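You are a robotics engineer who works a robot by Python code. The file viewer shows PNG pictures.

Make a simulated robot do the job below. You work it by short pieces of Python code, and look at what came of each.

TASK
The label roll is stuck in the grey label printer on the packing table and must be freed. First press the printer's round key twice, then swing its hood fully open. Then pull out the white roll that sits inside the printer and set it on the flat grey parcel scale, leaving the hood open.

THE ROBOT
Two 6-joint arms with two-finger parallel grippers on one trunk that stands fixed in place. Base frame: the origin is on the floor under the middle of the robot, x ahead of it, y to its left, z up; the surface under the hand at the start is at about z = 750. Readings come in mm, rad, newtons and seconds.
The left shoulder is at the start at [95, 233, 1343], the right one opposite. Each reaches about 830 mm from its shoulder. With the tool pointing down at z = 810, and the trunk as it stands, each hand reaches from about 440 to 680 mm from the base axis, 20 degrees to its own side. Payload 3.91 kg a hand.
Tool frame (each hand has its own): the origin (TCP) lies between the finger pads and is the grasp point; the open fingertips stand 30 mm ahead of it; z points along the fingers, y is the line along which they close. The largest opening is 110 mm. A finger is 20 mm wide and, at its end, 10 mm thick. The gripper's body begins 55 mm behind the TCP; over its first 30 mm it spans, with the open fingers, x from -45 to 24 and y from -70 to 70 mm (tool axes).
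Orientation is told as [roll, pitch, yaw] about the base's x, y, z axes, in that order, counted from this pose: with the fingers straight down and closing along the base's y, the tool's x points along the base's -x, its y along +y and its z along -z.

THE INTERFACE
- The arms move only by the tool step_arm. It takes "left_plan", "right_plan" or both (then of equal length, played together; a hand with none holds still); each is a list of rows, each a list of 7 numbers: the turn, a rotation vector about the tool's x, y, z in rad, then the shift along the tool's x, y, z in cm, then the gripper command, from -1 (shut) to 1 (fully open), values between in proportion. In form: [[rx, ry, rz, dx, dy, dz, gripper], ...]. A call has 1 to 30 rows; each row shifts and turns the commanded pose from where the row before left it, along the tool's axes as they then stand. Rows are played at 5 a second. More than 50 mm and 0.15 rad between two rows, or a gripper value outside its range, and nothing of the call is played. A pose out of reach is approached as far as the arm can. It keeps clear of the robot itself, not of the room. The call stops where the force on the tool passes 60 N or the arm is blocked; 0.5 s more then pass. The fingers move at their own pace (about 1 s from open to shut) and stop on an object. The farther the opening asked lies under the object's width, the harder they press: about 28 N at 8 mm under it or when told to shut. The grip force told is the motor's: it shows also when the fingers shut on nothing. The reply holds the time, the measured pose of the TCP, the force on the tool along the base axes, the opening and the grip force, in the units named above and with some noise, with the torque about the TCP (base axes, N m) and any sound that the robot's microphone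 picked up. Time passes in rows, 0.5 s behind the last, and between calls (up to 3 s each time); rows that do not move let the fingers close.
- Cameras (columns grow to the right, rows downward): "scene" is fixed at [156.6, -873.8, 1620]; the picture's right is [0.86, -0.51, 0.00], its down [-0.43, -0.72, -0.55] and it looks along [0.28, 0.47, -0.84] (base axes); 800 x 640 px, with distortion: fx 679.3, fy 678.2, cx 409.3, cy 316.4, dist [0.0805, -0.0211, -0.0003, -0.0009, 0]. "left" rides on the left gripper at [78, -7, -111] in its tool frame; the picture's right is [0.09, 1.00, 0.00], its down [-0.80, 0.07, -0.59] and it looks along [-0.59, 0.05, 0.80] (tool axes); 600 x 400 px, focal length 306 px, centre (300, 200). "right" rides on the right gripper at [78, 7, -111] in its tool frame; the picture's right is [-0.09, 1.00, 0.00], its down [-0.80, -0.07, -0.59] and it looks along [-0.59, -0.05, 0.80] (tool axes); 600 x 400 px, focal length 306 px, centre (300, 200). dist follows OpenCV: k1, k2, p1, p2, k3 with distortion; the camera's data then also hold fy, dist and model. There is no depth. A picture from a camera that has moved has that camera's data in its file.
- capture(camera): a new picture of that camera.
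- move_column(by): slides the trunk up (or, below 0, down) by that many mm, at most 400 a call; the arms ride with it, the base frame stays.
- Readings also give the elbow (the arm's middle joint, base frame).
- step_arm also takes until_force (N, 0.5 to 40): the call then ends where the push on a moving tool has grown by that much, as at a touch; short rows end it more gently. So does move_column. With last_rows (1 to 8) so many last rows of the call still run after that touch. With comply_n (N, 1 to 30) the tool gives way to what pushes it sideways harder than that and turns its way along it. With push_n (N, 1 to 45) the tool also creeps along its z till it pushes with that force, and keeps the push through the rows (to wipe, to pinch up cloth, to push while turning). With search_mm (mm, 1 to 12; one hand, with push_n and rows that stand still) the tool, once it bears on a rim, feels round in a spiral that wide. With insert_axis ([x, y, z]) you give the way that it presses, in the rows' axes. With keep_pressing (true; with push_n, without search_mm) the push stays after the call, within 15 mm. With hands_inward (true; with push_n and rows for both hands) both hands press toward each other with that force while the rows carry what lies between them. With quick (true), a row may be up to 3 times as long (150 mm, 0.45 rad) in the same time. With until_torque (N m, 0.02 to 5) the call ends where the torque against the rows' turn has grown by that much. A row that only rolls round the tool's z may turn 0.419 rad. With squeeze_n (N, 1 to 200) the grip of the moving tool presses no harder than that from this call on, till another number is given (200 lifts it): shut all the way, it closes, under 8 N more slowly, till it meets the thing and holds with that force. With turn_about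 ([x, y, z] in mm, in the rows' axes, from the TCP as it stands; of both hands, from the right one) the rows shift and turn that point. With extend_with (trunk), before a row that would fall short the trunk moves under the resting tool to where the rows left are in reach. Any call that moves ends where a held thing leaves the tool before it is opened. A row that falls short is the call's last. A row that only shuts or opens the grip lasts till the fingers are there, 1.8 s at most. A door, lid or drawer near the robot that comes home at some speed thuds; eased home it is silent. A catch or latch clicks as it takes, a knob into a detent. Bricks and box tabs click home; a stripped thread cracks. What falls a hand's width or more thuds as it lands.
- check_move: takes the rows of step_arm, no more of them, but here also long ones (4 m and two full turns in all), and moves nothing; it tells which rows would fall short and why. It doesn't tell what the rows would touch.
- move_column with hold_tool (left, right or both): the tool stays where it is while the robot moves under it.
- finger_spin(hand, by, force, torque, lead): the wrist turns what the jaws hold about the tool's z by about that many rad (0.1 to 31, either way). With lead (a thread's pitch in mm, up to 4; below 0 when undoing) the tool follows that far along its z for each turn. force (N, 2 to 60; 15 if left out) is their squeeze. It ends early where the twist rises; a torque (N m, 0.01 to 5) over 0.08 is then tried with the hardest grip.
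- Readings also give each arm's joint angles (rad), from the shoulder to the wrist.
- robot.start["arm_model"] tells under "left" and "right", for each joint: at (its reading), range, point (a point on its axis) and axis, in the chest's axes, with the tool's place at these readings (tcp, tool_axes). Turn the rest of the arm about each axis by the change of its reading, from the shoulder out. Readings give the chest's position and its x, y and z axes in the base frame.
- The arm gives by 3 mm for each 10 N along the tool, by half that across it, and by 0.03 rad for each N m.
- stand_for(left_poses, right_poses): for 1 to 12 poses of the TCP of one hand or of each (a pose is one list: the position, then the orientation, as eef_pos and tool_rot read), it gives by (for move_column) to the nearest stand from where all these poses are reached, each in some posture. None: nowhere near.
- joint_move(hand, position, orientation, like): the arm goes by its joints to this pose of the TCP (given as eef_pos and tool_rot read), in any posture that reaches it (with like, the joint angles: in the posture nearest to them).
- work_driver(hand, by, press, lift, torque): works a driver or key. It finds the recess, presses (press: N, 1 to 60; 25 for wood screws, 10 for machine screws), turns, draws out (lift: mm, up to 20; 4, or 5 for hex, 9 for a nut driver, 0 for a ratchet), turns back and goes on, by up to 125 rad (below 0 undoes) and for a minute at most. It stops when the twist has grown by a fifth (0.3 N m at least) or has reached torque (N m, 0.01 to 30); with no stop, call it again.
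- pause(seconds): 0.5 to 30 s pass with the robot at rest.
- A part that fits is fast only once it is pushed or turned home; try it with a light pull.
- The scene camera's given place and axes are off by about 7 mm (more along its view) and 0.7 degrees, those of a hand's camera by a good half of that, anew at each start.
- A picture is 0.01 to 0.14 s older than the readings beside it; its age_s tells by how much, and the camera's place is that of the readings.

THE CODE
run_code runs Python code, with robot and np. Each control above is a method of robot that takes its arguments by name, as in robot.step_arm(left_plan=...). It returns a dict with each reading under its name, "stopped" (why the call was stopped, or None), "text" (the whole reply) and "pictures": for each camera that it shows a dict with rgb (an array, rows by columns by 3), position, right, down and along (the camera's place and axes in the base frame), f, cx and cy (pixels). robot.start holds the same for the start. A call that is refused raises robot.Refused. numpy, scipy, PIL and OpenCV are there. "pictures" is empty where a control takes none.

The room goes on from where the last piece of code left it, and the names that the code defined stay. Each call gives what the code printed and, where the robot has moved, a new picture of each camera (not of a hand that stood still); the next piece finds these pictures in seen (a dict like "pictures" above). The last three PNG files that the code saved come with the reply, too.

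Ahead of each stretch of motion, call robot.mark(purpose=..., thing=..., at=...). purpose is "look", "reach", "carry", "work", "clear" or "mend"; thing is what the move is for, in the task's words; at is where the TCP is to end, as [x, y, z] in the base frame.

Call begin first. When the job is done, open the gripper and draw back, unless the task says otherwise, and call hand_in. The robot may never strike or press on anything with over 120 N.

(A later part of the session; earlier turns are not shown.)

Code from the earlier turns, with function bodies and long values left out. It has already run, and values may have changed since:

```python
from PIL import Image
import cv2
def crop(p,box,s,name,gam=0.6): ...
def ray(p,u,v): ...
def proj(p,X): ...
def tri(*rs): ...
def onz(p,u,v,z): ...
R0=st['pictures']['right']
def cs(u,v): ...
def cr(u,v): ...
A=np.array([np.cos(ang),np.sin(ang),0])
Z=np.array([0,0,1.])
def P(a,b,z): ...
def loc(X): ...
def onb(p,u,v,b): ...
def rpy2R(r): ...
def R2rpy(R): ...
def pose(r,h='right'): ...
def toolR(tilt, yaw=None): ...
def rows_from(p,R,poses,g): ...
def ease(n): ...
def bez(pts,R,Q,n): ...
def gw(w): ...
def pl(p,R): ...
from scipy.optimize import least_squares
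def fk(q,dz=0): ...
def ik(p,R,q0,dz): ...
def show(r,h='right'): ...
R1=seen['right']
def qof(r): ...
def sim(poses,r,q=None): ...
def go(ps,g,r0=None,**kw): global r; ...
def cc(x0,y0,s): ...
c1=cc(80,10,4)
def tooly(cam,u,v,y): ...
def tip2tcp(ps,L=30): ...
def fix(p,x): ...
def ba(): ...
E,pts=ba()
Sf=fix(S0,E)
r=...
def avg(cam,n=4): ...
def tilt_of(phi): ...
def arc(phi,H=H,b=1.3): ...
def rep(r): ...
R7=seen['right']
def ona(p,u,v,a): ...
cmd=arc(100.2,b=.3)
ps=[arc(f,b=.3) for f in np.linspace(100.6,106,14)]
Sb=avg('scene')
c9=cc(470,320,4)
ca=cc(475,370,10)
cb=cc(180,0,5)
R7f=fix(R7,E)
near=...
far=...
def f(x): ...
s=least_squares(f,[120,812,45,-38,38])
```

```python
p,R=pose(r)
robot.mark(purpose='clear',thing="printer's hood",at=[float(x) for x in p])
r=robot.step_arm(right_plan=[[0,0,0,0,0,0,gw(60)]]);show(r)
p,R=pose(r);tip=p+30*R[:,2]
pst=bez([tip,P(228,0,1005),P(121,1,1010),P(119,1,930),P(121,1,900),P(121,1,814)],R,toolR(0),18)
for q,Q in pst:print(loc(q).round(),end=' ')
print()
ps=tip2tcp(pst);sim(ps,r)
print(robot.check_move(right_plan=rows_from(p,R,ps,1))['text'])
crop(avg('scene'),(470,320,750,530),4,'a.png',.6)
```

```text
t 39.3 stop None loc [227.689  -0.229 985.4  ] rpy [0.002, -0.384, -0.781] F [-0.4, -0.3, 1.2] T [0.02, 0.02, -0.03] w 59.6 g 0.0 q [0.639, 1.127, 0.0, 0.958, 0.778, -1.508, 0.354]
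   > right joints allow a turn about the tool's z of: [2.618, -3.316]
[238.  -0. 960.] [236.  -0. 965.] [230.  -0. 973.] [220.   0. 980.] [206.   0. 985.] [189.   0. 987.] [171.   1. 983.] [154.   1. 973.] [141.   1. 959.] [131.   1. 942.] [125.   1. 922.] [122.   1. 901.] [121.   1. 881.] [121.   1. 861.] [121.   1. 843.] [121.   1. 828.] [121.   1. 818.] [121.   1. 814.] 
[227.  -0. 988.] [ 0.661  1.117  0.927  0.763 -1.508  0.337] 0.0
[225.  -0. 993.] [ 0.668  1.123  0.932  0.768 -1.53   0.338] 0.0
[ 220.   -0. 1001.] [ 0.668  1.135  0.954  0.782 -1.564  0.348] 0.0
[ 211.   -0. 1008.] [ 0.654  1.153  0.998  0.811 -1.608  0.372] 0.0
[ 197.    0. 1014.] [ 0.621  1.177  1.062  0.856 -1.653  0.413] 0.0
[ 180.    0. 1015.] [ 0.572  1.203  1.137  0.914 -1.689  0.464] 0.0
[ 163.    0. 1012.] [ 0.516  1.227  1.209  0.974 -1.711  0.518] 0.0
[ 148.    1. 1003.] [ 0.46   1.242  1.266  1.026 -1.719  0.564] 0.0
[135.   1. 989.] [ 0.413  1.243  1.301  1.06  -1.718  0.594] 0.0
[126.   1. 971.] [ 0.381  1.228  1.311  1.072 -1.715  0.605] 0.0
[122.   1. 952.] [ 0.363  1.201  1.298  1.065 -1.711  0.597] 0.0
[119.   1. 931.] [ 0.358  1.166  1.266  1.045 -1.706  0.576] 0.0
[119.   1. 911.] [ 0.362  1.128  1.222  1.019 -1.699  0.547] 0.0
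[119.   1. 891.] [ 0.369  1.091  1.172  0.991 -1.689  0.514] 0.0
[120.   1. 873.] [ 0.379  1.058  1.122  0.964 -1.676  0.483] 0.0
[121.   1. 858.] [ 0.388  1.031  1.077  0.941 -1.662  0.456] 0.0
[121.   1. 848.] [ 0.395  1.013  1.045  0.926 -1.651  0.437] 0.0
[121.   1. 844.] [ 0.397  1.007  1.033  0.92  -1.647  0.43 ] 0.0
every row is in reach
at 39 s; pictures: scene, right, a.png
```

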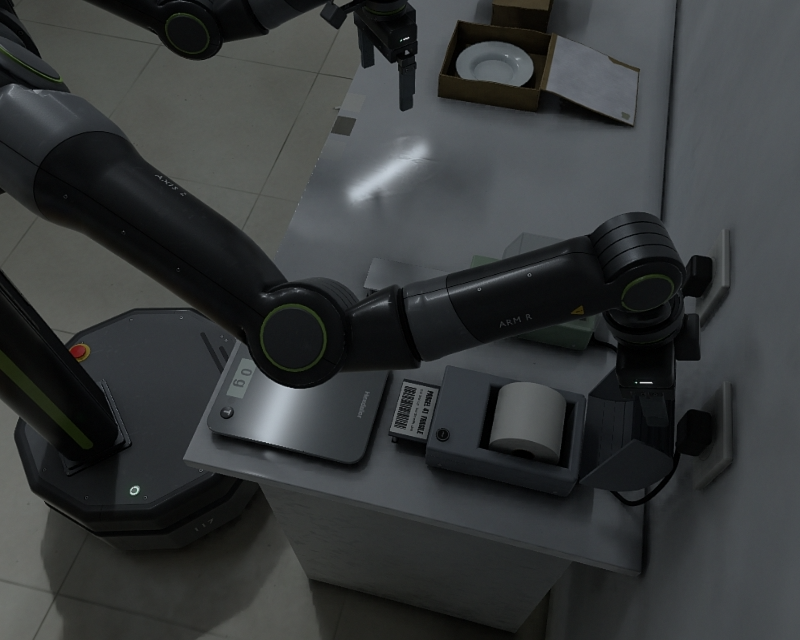

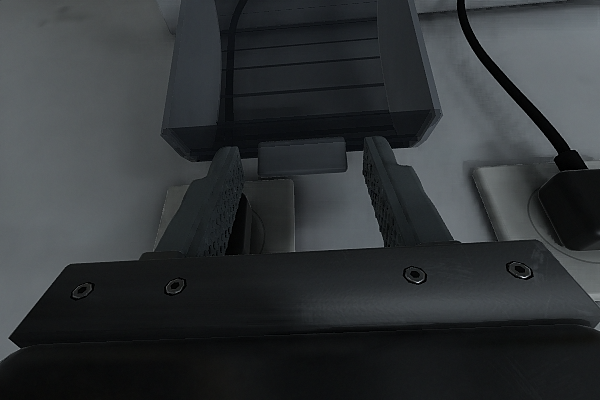

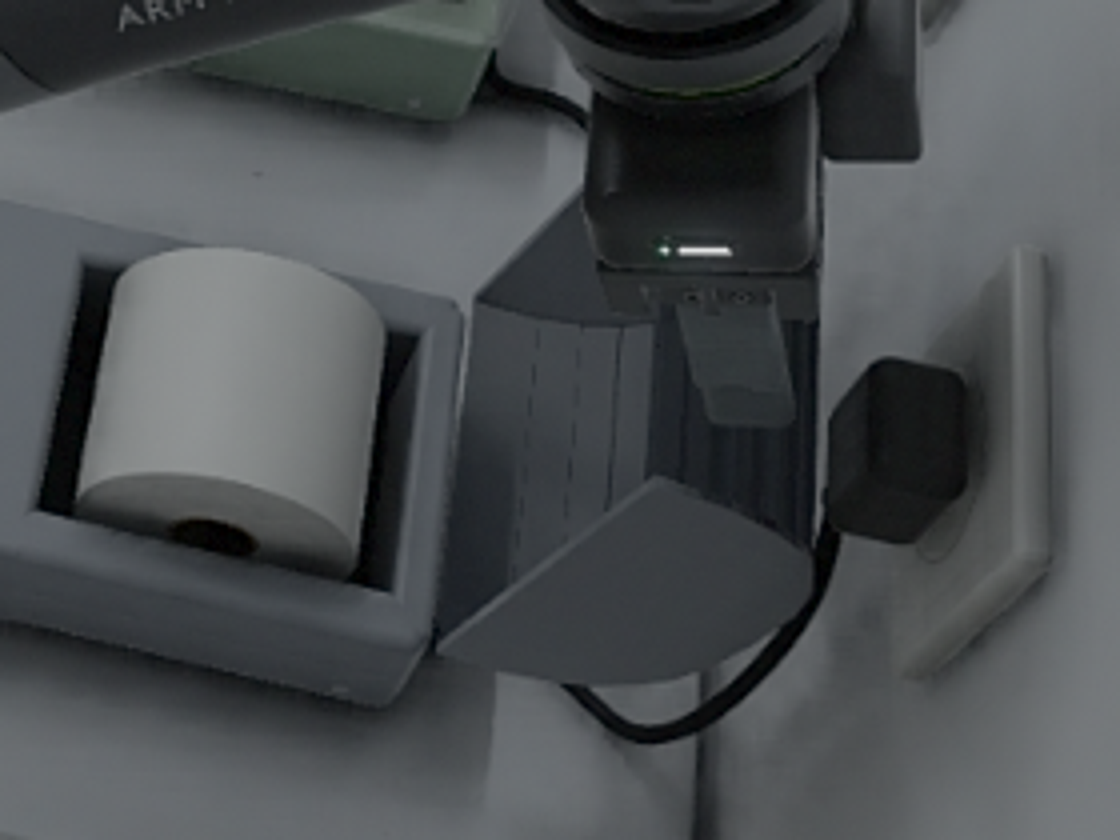

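```python
pst=bez([tip,P(228,0,1005),P(121,1,1010),P(119,1,930),P(121,1,900),P(121,1,815)],R,toolR(0),18)
ps=tip2tcp(pst)
robot.mark(purpose='reach',thing="white roll",at=[float(x) for x in ps[-1][0]])
go(ps,[gw(60)]*4+[1]*14,squeeze_n=200)
crop(avg('scene'),(440,330,640,510),5,'a.png',.6)
crop(avg('right'),(100,0,500,280),3,'b.png',.6)
```

```text
t 43.8 stop None loc [123.821   1.618 841.3  ] rpy [-0.005, -0.003, -0.783] F [0.5, -0.6, 0.2] T [0.04, -0.02, 0.0] w 109.8 g 0.1 q [0.389, 1.011, 0.0, 1.047, 0.92, -1.644, 0.438]
   > right joints allow a turn about the tool's z of: [2.443, -3.316]
at 44 s; pictures: scene, right, a.png, b.png
```

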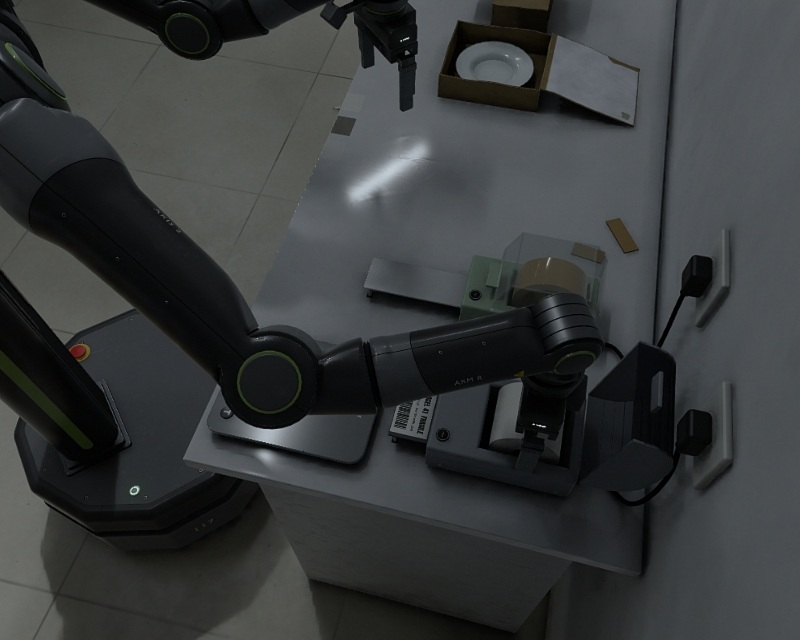

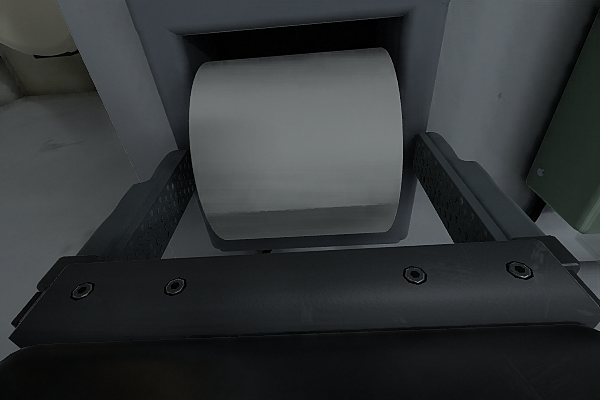

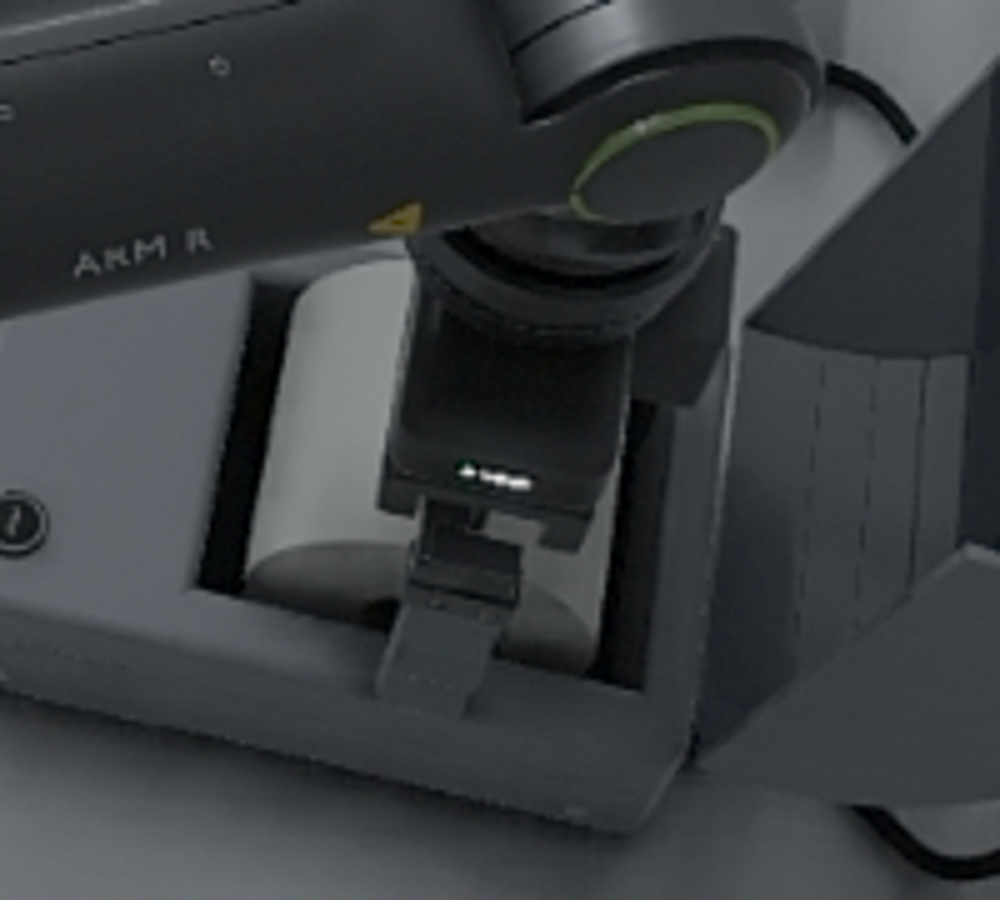

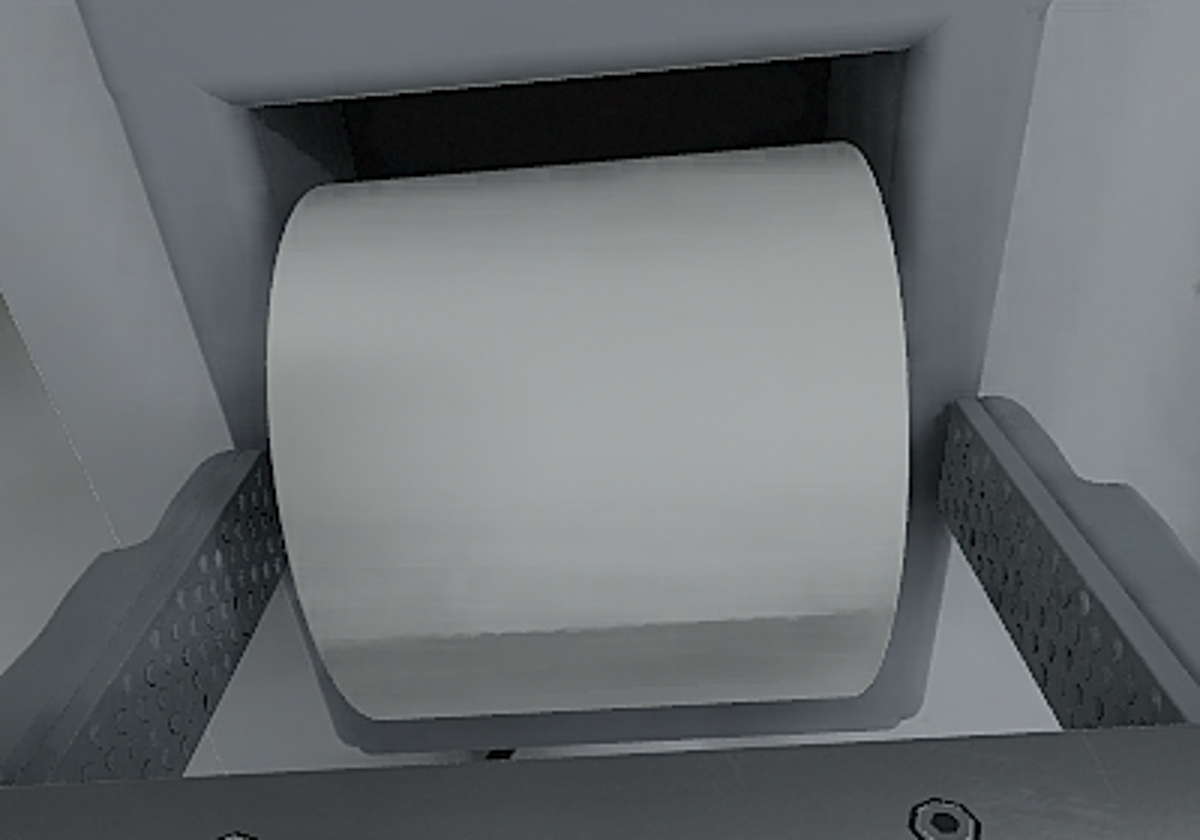

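```python
p,R=pose(r)
go([(p-2.3*A+1*Z,R)],-1)
r=robot.step_arm(right_plan=[[0,0,0,0,0,0,-1]]) if r['right_grip_force']<15 else r
show(r)
assert 70<r['right_gripper_width']<85
p,R=pose(r);pg=p.copy()
robot.mark(purpose='work',thing="white roll (pull it out of the printer)",at=[float(x) for x in p+Z*70])
ps=[(p+Z*d,R) for d in np.linspace(2,24,10)]
go(ps,-1,until_force=30)
crop(avg('scene'),(380,330,640,510),4,'a.png',.6)
```

```text
t 44.9 stop None loc [122.188  -0.144 843.3  ] rpy [-0.005, -0.001, -0.783] F [-0.5, -2.1, 1.9] T [-0.02, -0.04, -0.02] w 79.0 g 27.5 q [0.382, 1.016, 0.0, 1.059, 0.93, -1.649, 0.445]
   > right joints allow a turn about the tool's z of: [2.443, -3.316]
t 44.9 stop None loc [122.188  -0.144 843.3  ] rpy [-0.005, -0.001, -0.783] F [-0.5, -2.1, 1.9] T [-0.02, -0.04, -0.02] w 79.0 g 27.5 q [0.382, 1.016, 0.0, 1.059, 0.93, -1.649, 0.445]
   > right joints allow a turn about the tool's z of: [2.443, -3.316]
t 47.4 stop None loc [121.98    0.918 865.4  ] rpy [-0.002, 0.004, -0.784] F [-1.3, -0.6, -3.4] T [-0.02, 0.0, 0.02] w 79.0 g 28.0 q [0.389, 1.049, 0.0, 1.096, 0.96, -1.693, 0.468]
   > right joints allow a turn about the tool's z of: [2.443, -3.316]
at 47 s; pictures: scene, right, a.png
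```

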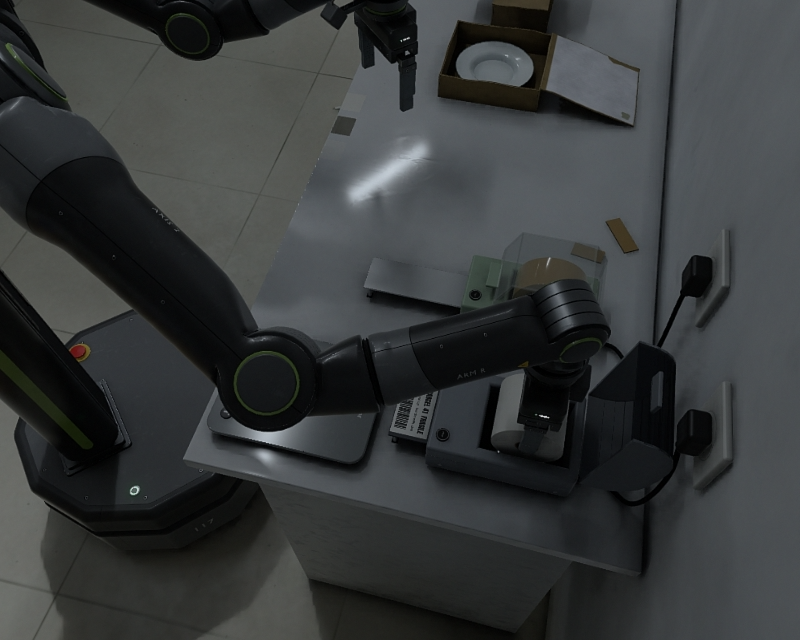

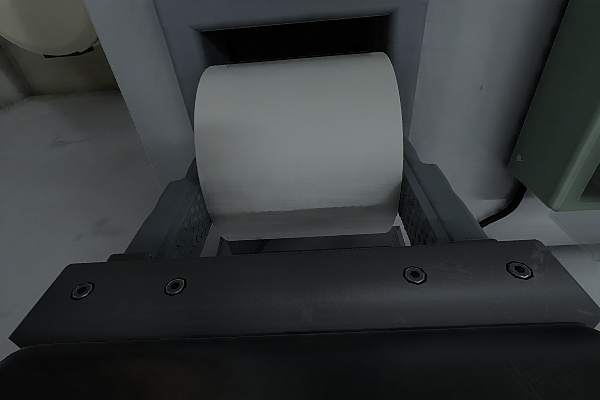

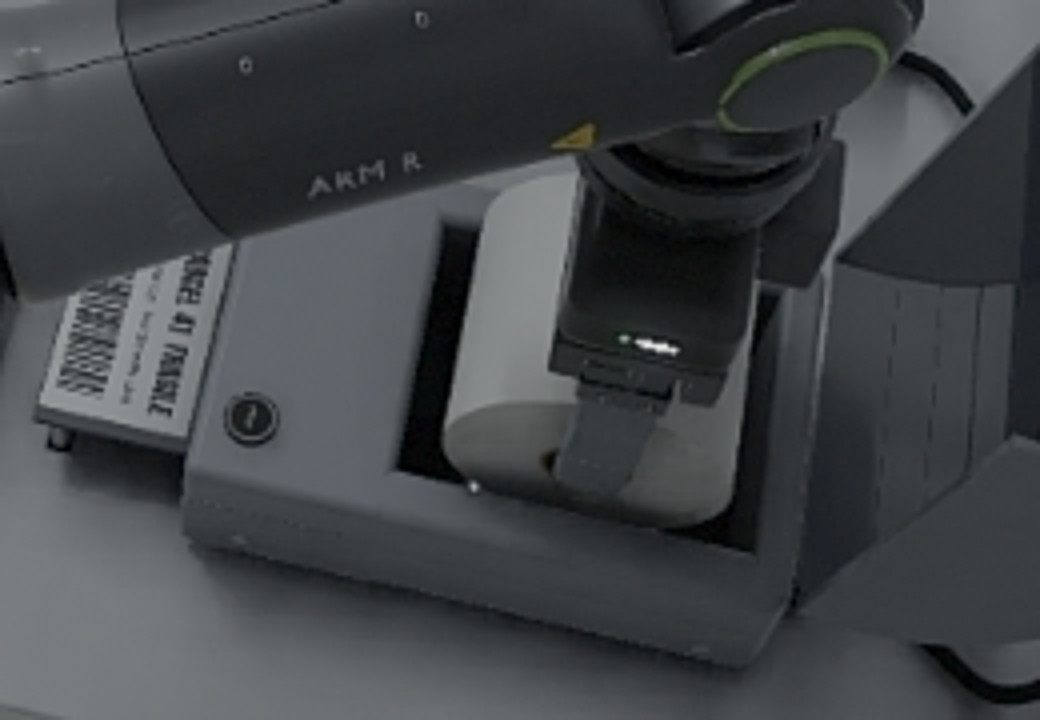

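```python
cmd=ps[-1];p,R=cmd
sa,sb=-178,-6
ps=bez([p,P(124,1,965),P(70,0,945),P(sa-4,sb,950),P(sa,sb,864)],R,toolR(0),18)
cl=[]
for q,Q in ps:
    c=loc(q)-[1,0,39]
    cl.append(round(np.hypot(c[0]-np.clip(c[0],0,65),c[2]-813)-43.5))
print(cl);assert min(cl)>=12
robot.mark(purpose='carry',thing="white roll to the parcel scale",at=[float(x) for x in P(sa,sb,851)])
go(ps,-1,r0=cmd)
assert r['stopped'] is None and r['right_gripper_width']>70
crop(avg('right'),(0,0,600,280),2,'b.png',.6)
crop(avg('scene'),(180,300,420,490),4,'a.png',.6)
```

```text
[16, 19, 25, 31, 36, 39, 42, 46, 46, 49, 64, 87, 108, 123, 132, 136, 136, 136]
Traceback (most recent call last):
  File "code29", line 11, in <module>
    go(ps,-1,r0=cmd)
    ~~^^^^^^^^^^^^^^
  File "code8", line 8, in go
    raise RuntimeError(c)
RuntimeError: right hand would fall short: row 11, 12, 13 (row 11: the arm can't take that pose from this posture; short by 6.0 mm and 0.0 rad; another posture of the arm reaches the last pose; with extend_with the robot looks for a place from which the rows are in reach)
at 47 s; pictures: scene
```

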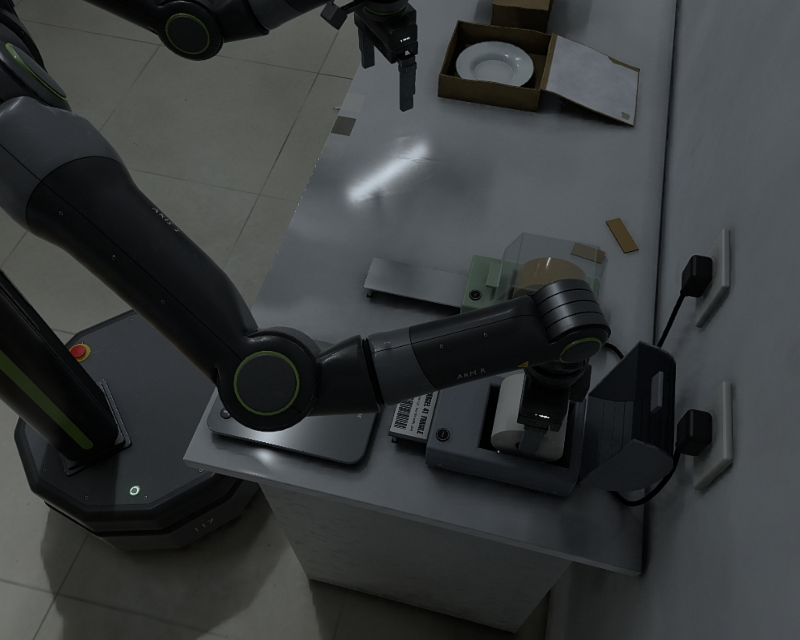

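```python
sa,sb=-175,-5
ps=bez([p,P(124,1,950),P(50,0,925),P(sa+10,sb,895),P(sa,sb,863)],R,toolR(0),18)
print([round(np.hypot(c[0]-np.clip(c[0],0,65),c[2]-813)-43.5) for c in [loc(q)-[1,0,39] for q,Q in ps]])
sim(ps,r)
print(robot.check_move(right_plan=rows_from(p,R,ps,-1))['text'])
```

```text
[16, 18, 22, 25, 26, 25, 24, 24, 21, 24, 44, 70, 94, 113, 125, 130, 132, 133]
[122.  -0. 870.] [ 0.409  1.044  1.071  0.946 -1.696  0.453] 0.0
[122.  -0. 878.] [ 0.411  1.056  1.084  0.956 -1.71   0.461] 0.0
[120.   0. 888.] [ 0.409  1.073  1.109  0.975 -1.729  0.477] 0.0
[115.   0. 900.] [ 0.396  1.096  1.152  1.005 -1.748  0.505] 0.0
[106.   0. 909.] [ 0.364  1.125  1.217  1.049 -1.762  0.55 ] 0.0
[ 91.   0. 916.] [ 0.308  1.162  1.309  1.111 -1.761  0.615] 0.0
[ 69.  -0. 920.] [ 0.224  1.211  1.426  1.188 -1.737  0.701] 0.0
[ 40.  -1. 920.] [ 0.114  1.274  1.563  1.272 -1.68   0.803] 0.0
[  5.  -1. 916.] [-0.019  1.353  1.71   1.35  -1.585  0.914] 0.0
[-32.  -2. 910.] [-0.165  1.445  1.856  1.407 -1.453  1.026] 0.0
[-70.  -3. 903.] [-0.313  1.543  1.99   1.43  -1.302  1.138] 0.0
[-104.   -4.  895.] [-0.441  1.625  2.103  1.408 -1.168  1.249] 0.0
[-132.   -4.  887.] [-0.52   1.651  2.19   1.347 -1.104  1.344] 0.0
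[-153.   -5.  879.] [-0.546  1.614  2.25   1.277 -1.12   1.403] 0.0
[-166.   -5.  872.] [-0.547  1.556  2.284  1.223 -1.165  1.425] 0.0
[-172.   -5.  867.] [-0.54   1.507  2.298  1.19  -1.205  1.427] 0.0
[-175.   -5.  864.] [-0.534  1.476  2.301  1.173 -1.23   1.422] 0.0
[-175.   -5.  863.] [-0.531  1.466  2.301  1.167 -1.238  1.419] 0.0
every row is in reach
at 47 s; pictures: scene
```

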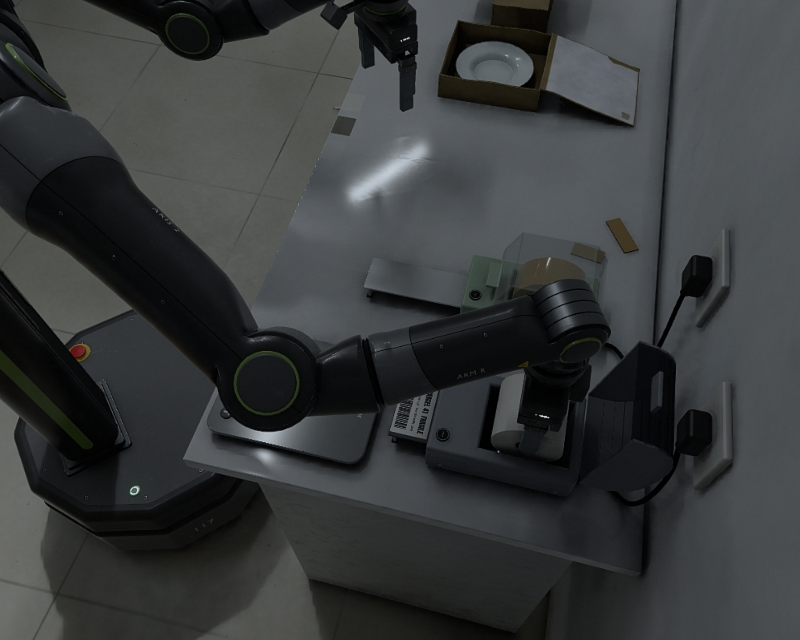

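```python
robot.mark(purpose='carry',thing="white roll to the parcel scale",at=[float(x) for x in P(sa,sb,851)])
go(ps,-1,r0=cmd)
assert r['stopped'] is None and r['right_gripper_width']>70 and r['right_contact_force'][2]<-1
cmd=ps[-1]
ps=[(P(sa,sb,z),toolR(0)) for z in np.arange(861.5,838,-1.3)]
go(ps,-1,r0=cmd,until_force=4)
crop(avg('right'),(0,0,600,280),2,'b.png',.6)
crop(avg('scene'),(180,300,420,490),4,'a.png',.6)
```

```text
t 51.5 stop None loc [-175.094   -3.914  861.3  ] rpy [0.004, 0.001, -0.783] F [-0.2, -0.2, -3.8] T [-0.02, 0.01, -0.01] w 79.0 g 28.0 q [-0.536, 1.463, 0.0, 2.314, 1.157, -1.236, 1.431]
   > right joints allow a turn about the tool's z of: [1.571, -4.363]
t 54.4 stop stopped in row 12 (right hand): the force on the tool changed by as much as was asked; the commanded pose now lies on the row's line, as far along as the tool got loc [-175.801   -3.77   849.4  ] rpy [0.004, 0.001, -0.783] F [0.4, 0.5, -2.3] T [-0.06, 0.02, 0.04] w 79.0 g 28.1 q [-0.506, 1.361, 0.0, 2.295, 1.114, -1.312, 1.386]
   > right joints allow a turn about the tool's z of: [1.571, -4.363]
   > stopped in row 12 (right hand): the force on the tool changed by as much as was asked; the commanded pose now lies on the row's line, as far along as the tool got
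at 54 s; pictures: scene, right, b.png, a.png
```

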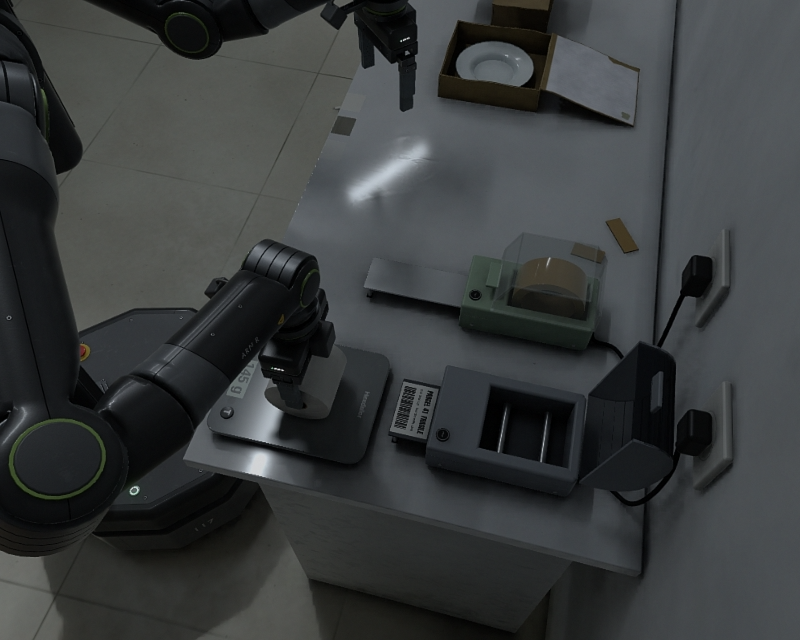

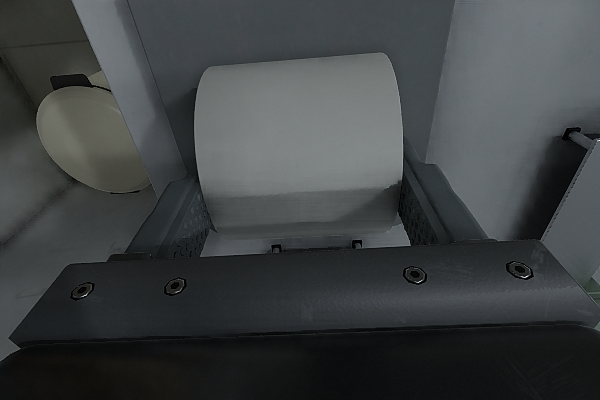

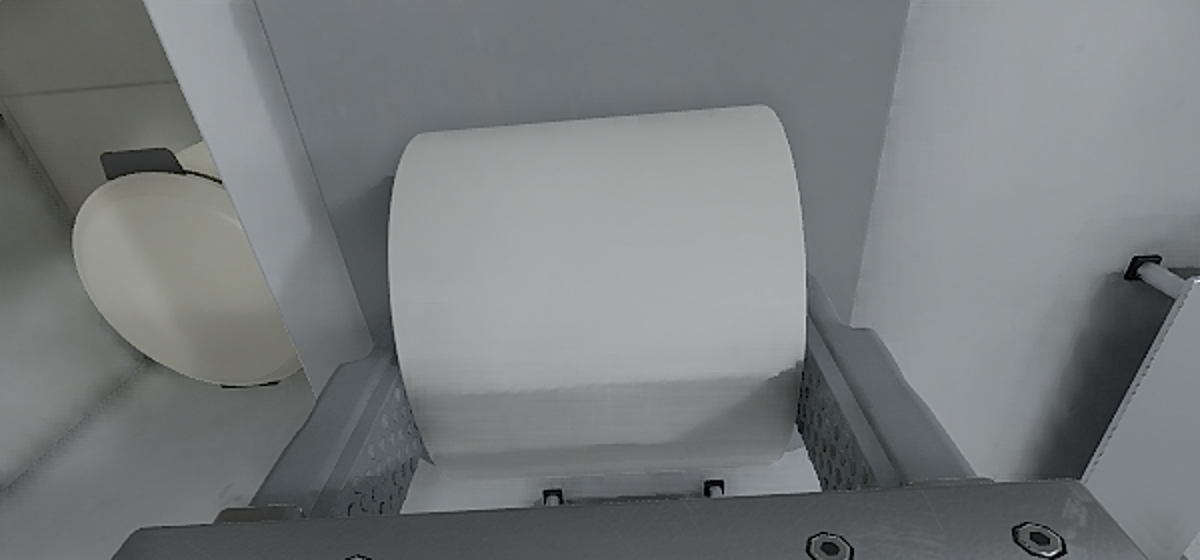

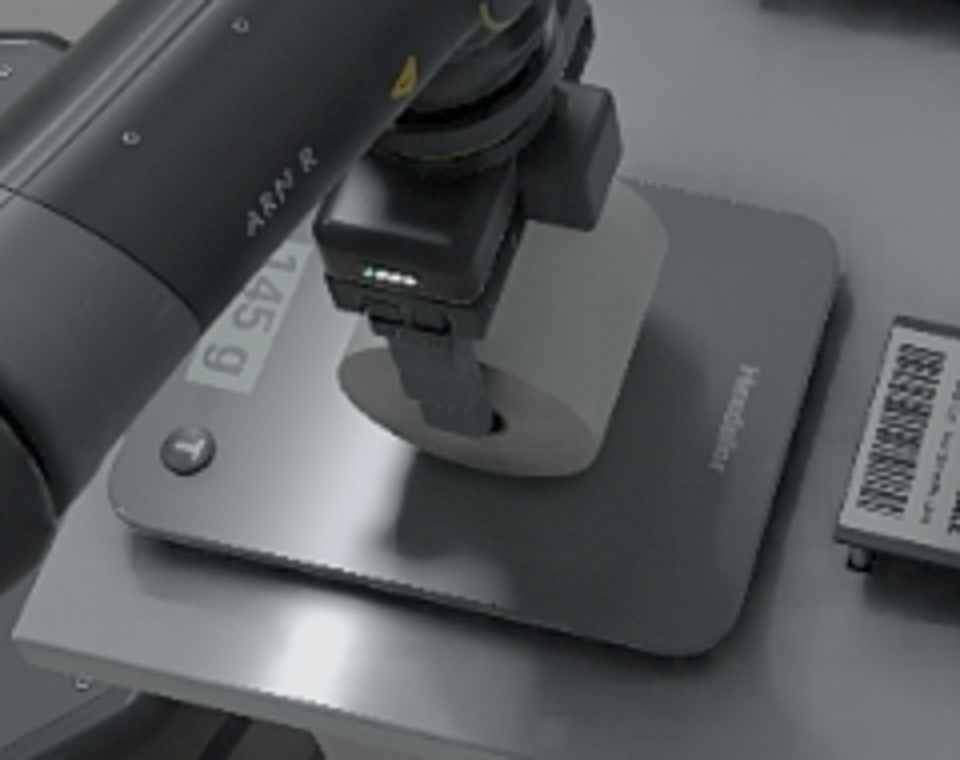

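```python
def edge():
    im=robot.capture(camera='right')['pictures']['right']['rgb'].astype(float).mean(2)
    col=cv2.GaussianBlur(im[:130,292:308].mean(1)[:,None],(1,5),1)[:,0];g=np.diff(col);return int(np.argmax(g)),round(g.max(),1)
e0=edge();print(e0)
p,R=pose(r)
robot.mark(purpose='clear',thing="white roll",at=[float(x) for x in p+Z*150])
r=robot.step_arm(right_plan=[[0,0,0,0,0,.04,gw(77)],[0,0,0,0,0,0,gw(82)],[0,0,0,0,0,0,gw(90)],[0,0,0,0,0,0,gw(106)]]);show(r)
for i in range(4):
    e=edge();print(r['time'],e)
    if abs(e[0]-e0[0])>28:
        robot.mark(purpose='mend',thing="white roll",at=[float(x) for x in p])
        r=robot.step_arm(right_plan=[[0,0,0,0,0,0,-1]]);show(r);break
    if i<3:r=robot.pause(seconds=.6)
```

```text
(58, np.float64(15.4))
t 55.8 stop None loc [-176.433   -2.566  848.5  ] rpy [0.004, 0.0, -0.781] F [0.3, 0.0, 0.0] T [0.01, 0.05, 0.02] w 106.0 g 0.0 q [-0.501, 1.349, 0.0, 2.295, 1.105, -1.323, 1.382]
   > right joints allow a turn about the tool's z of: [1.571, -4.363]
55.8 (53, np.float64(13.8))
56.4 (53, np.float64(15.4))
57.0 (53, np.float64(15.1))
57.6 (53, np.float64(15.0))
at 58 s; pictures: scene, right
```

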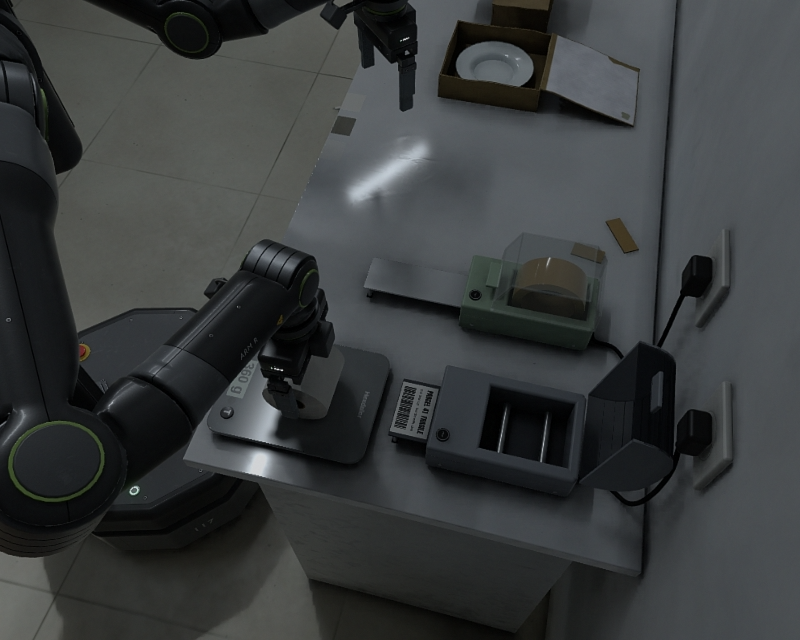

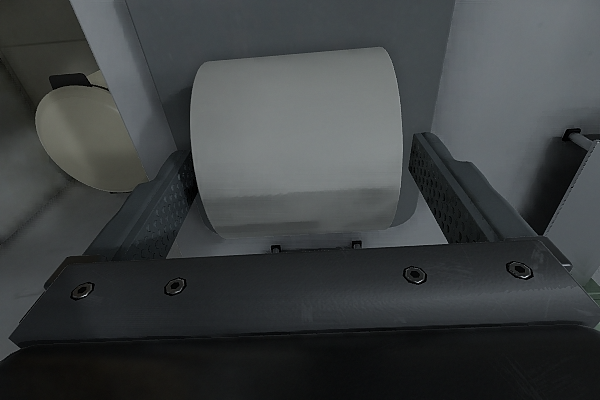

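```python
print(edge())
p,R=pose(r)
robot.mark(purpose='clear',thing="white roll",at=[float(x) for x in p+Z*150])
r=robot.move_column(by=150);show(r)
a1=avg('right');s1=avg('scene')
r=robot.pause(seconds=3)
a2=avg('right');s2=avg('scene')
print(cv2.phaseCorrelate(a1[0:160,200:400].mean(2),a2[0:160,200:400].mean(2)))
Image.fromarray((255*(np.vstack([a1[:240],a2[:240]])/255)**.6).astype(np.uint8)).save('b.png')
crop(s2,(180,220,750,540),2,'a.png',.6)
```

```text
(53, np.float64(15.2))
t 60.0 stop None loc [-175.093   -3.49   997.1  ] rpy [0.004, 0.001, -0.781] F [0.2, 0.9, -0.5] T [0.01, -0.01, 0.02] w 106.0 g 0.1 q [-0.503, 1.347, 0.0, 2.295, 1.101, -1.323, 1.381]
((-0.10433417978524062, 0.1263690157846611), 0.9558654690425175)
at 63 s; pictures: scene, right, left, b.png, a.png
```

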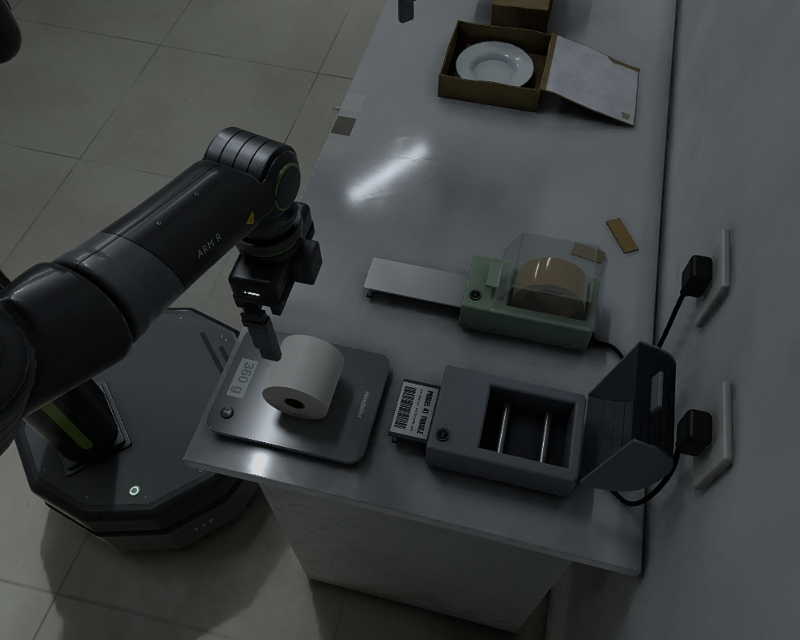

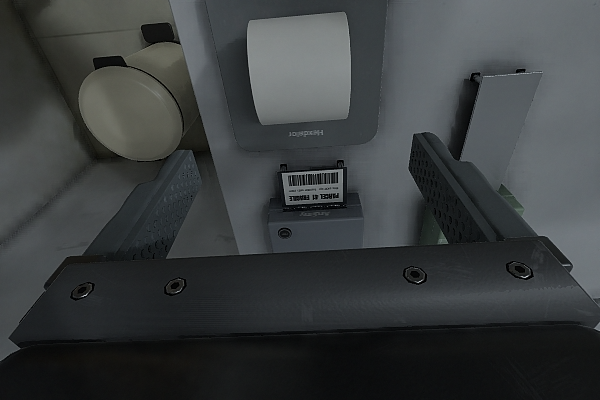

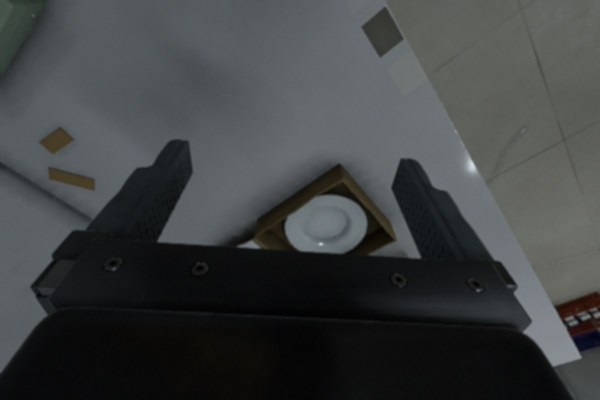

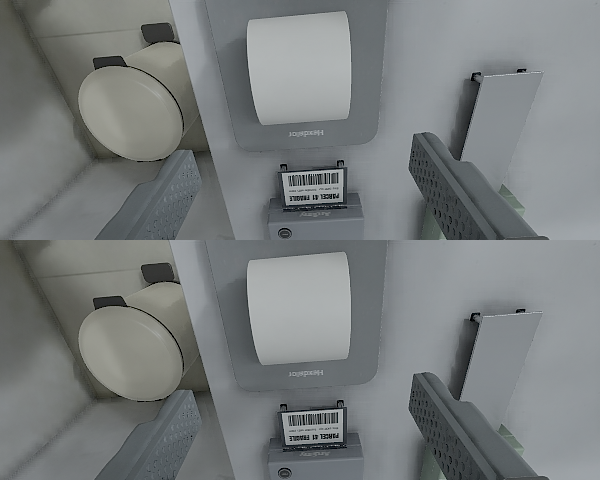

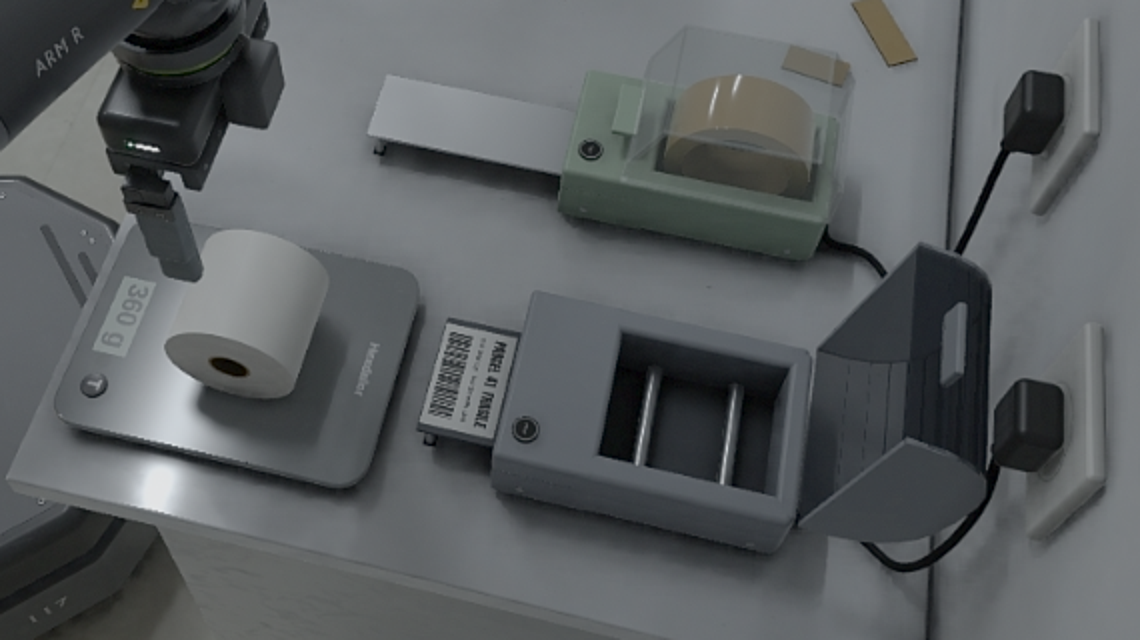

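Request:
hand_in()

```text
Handed in.
```

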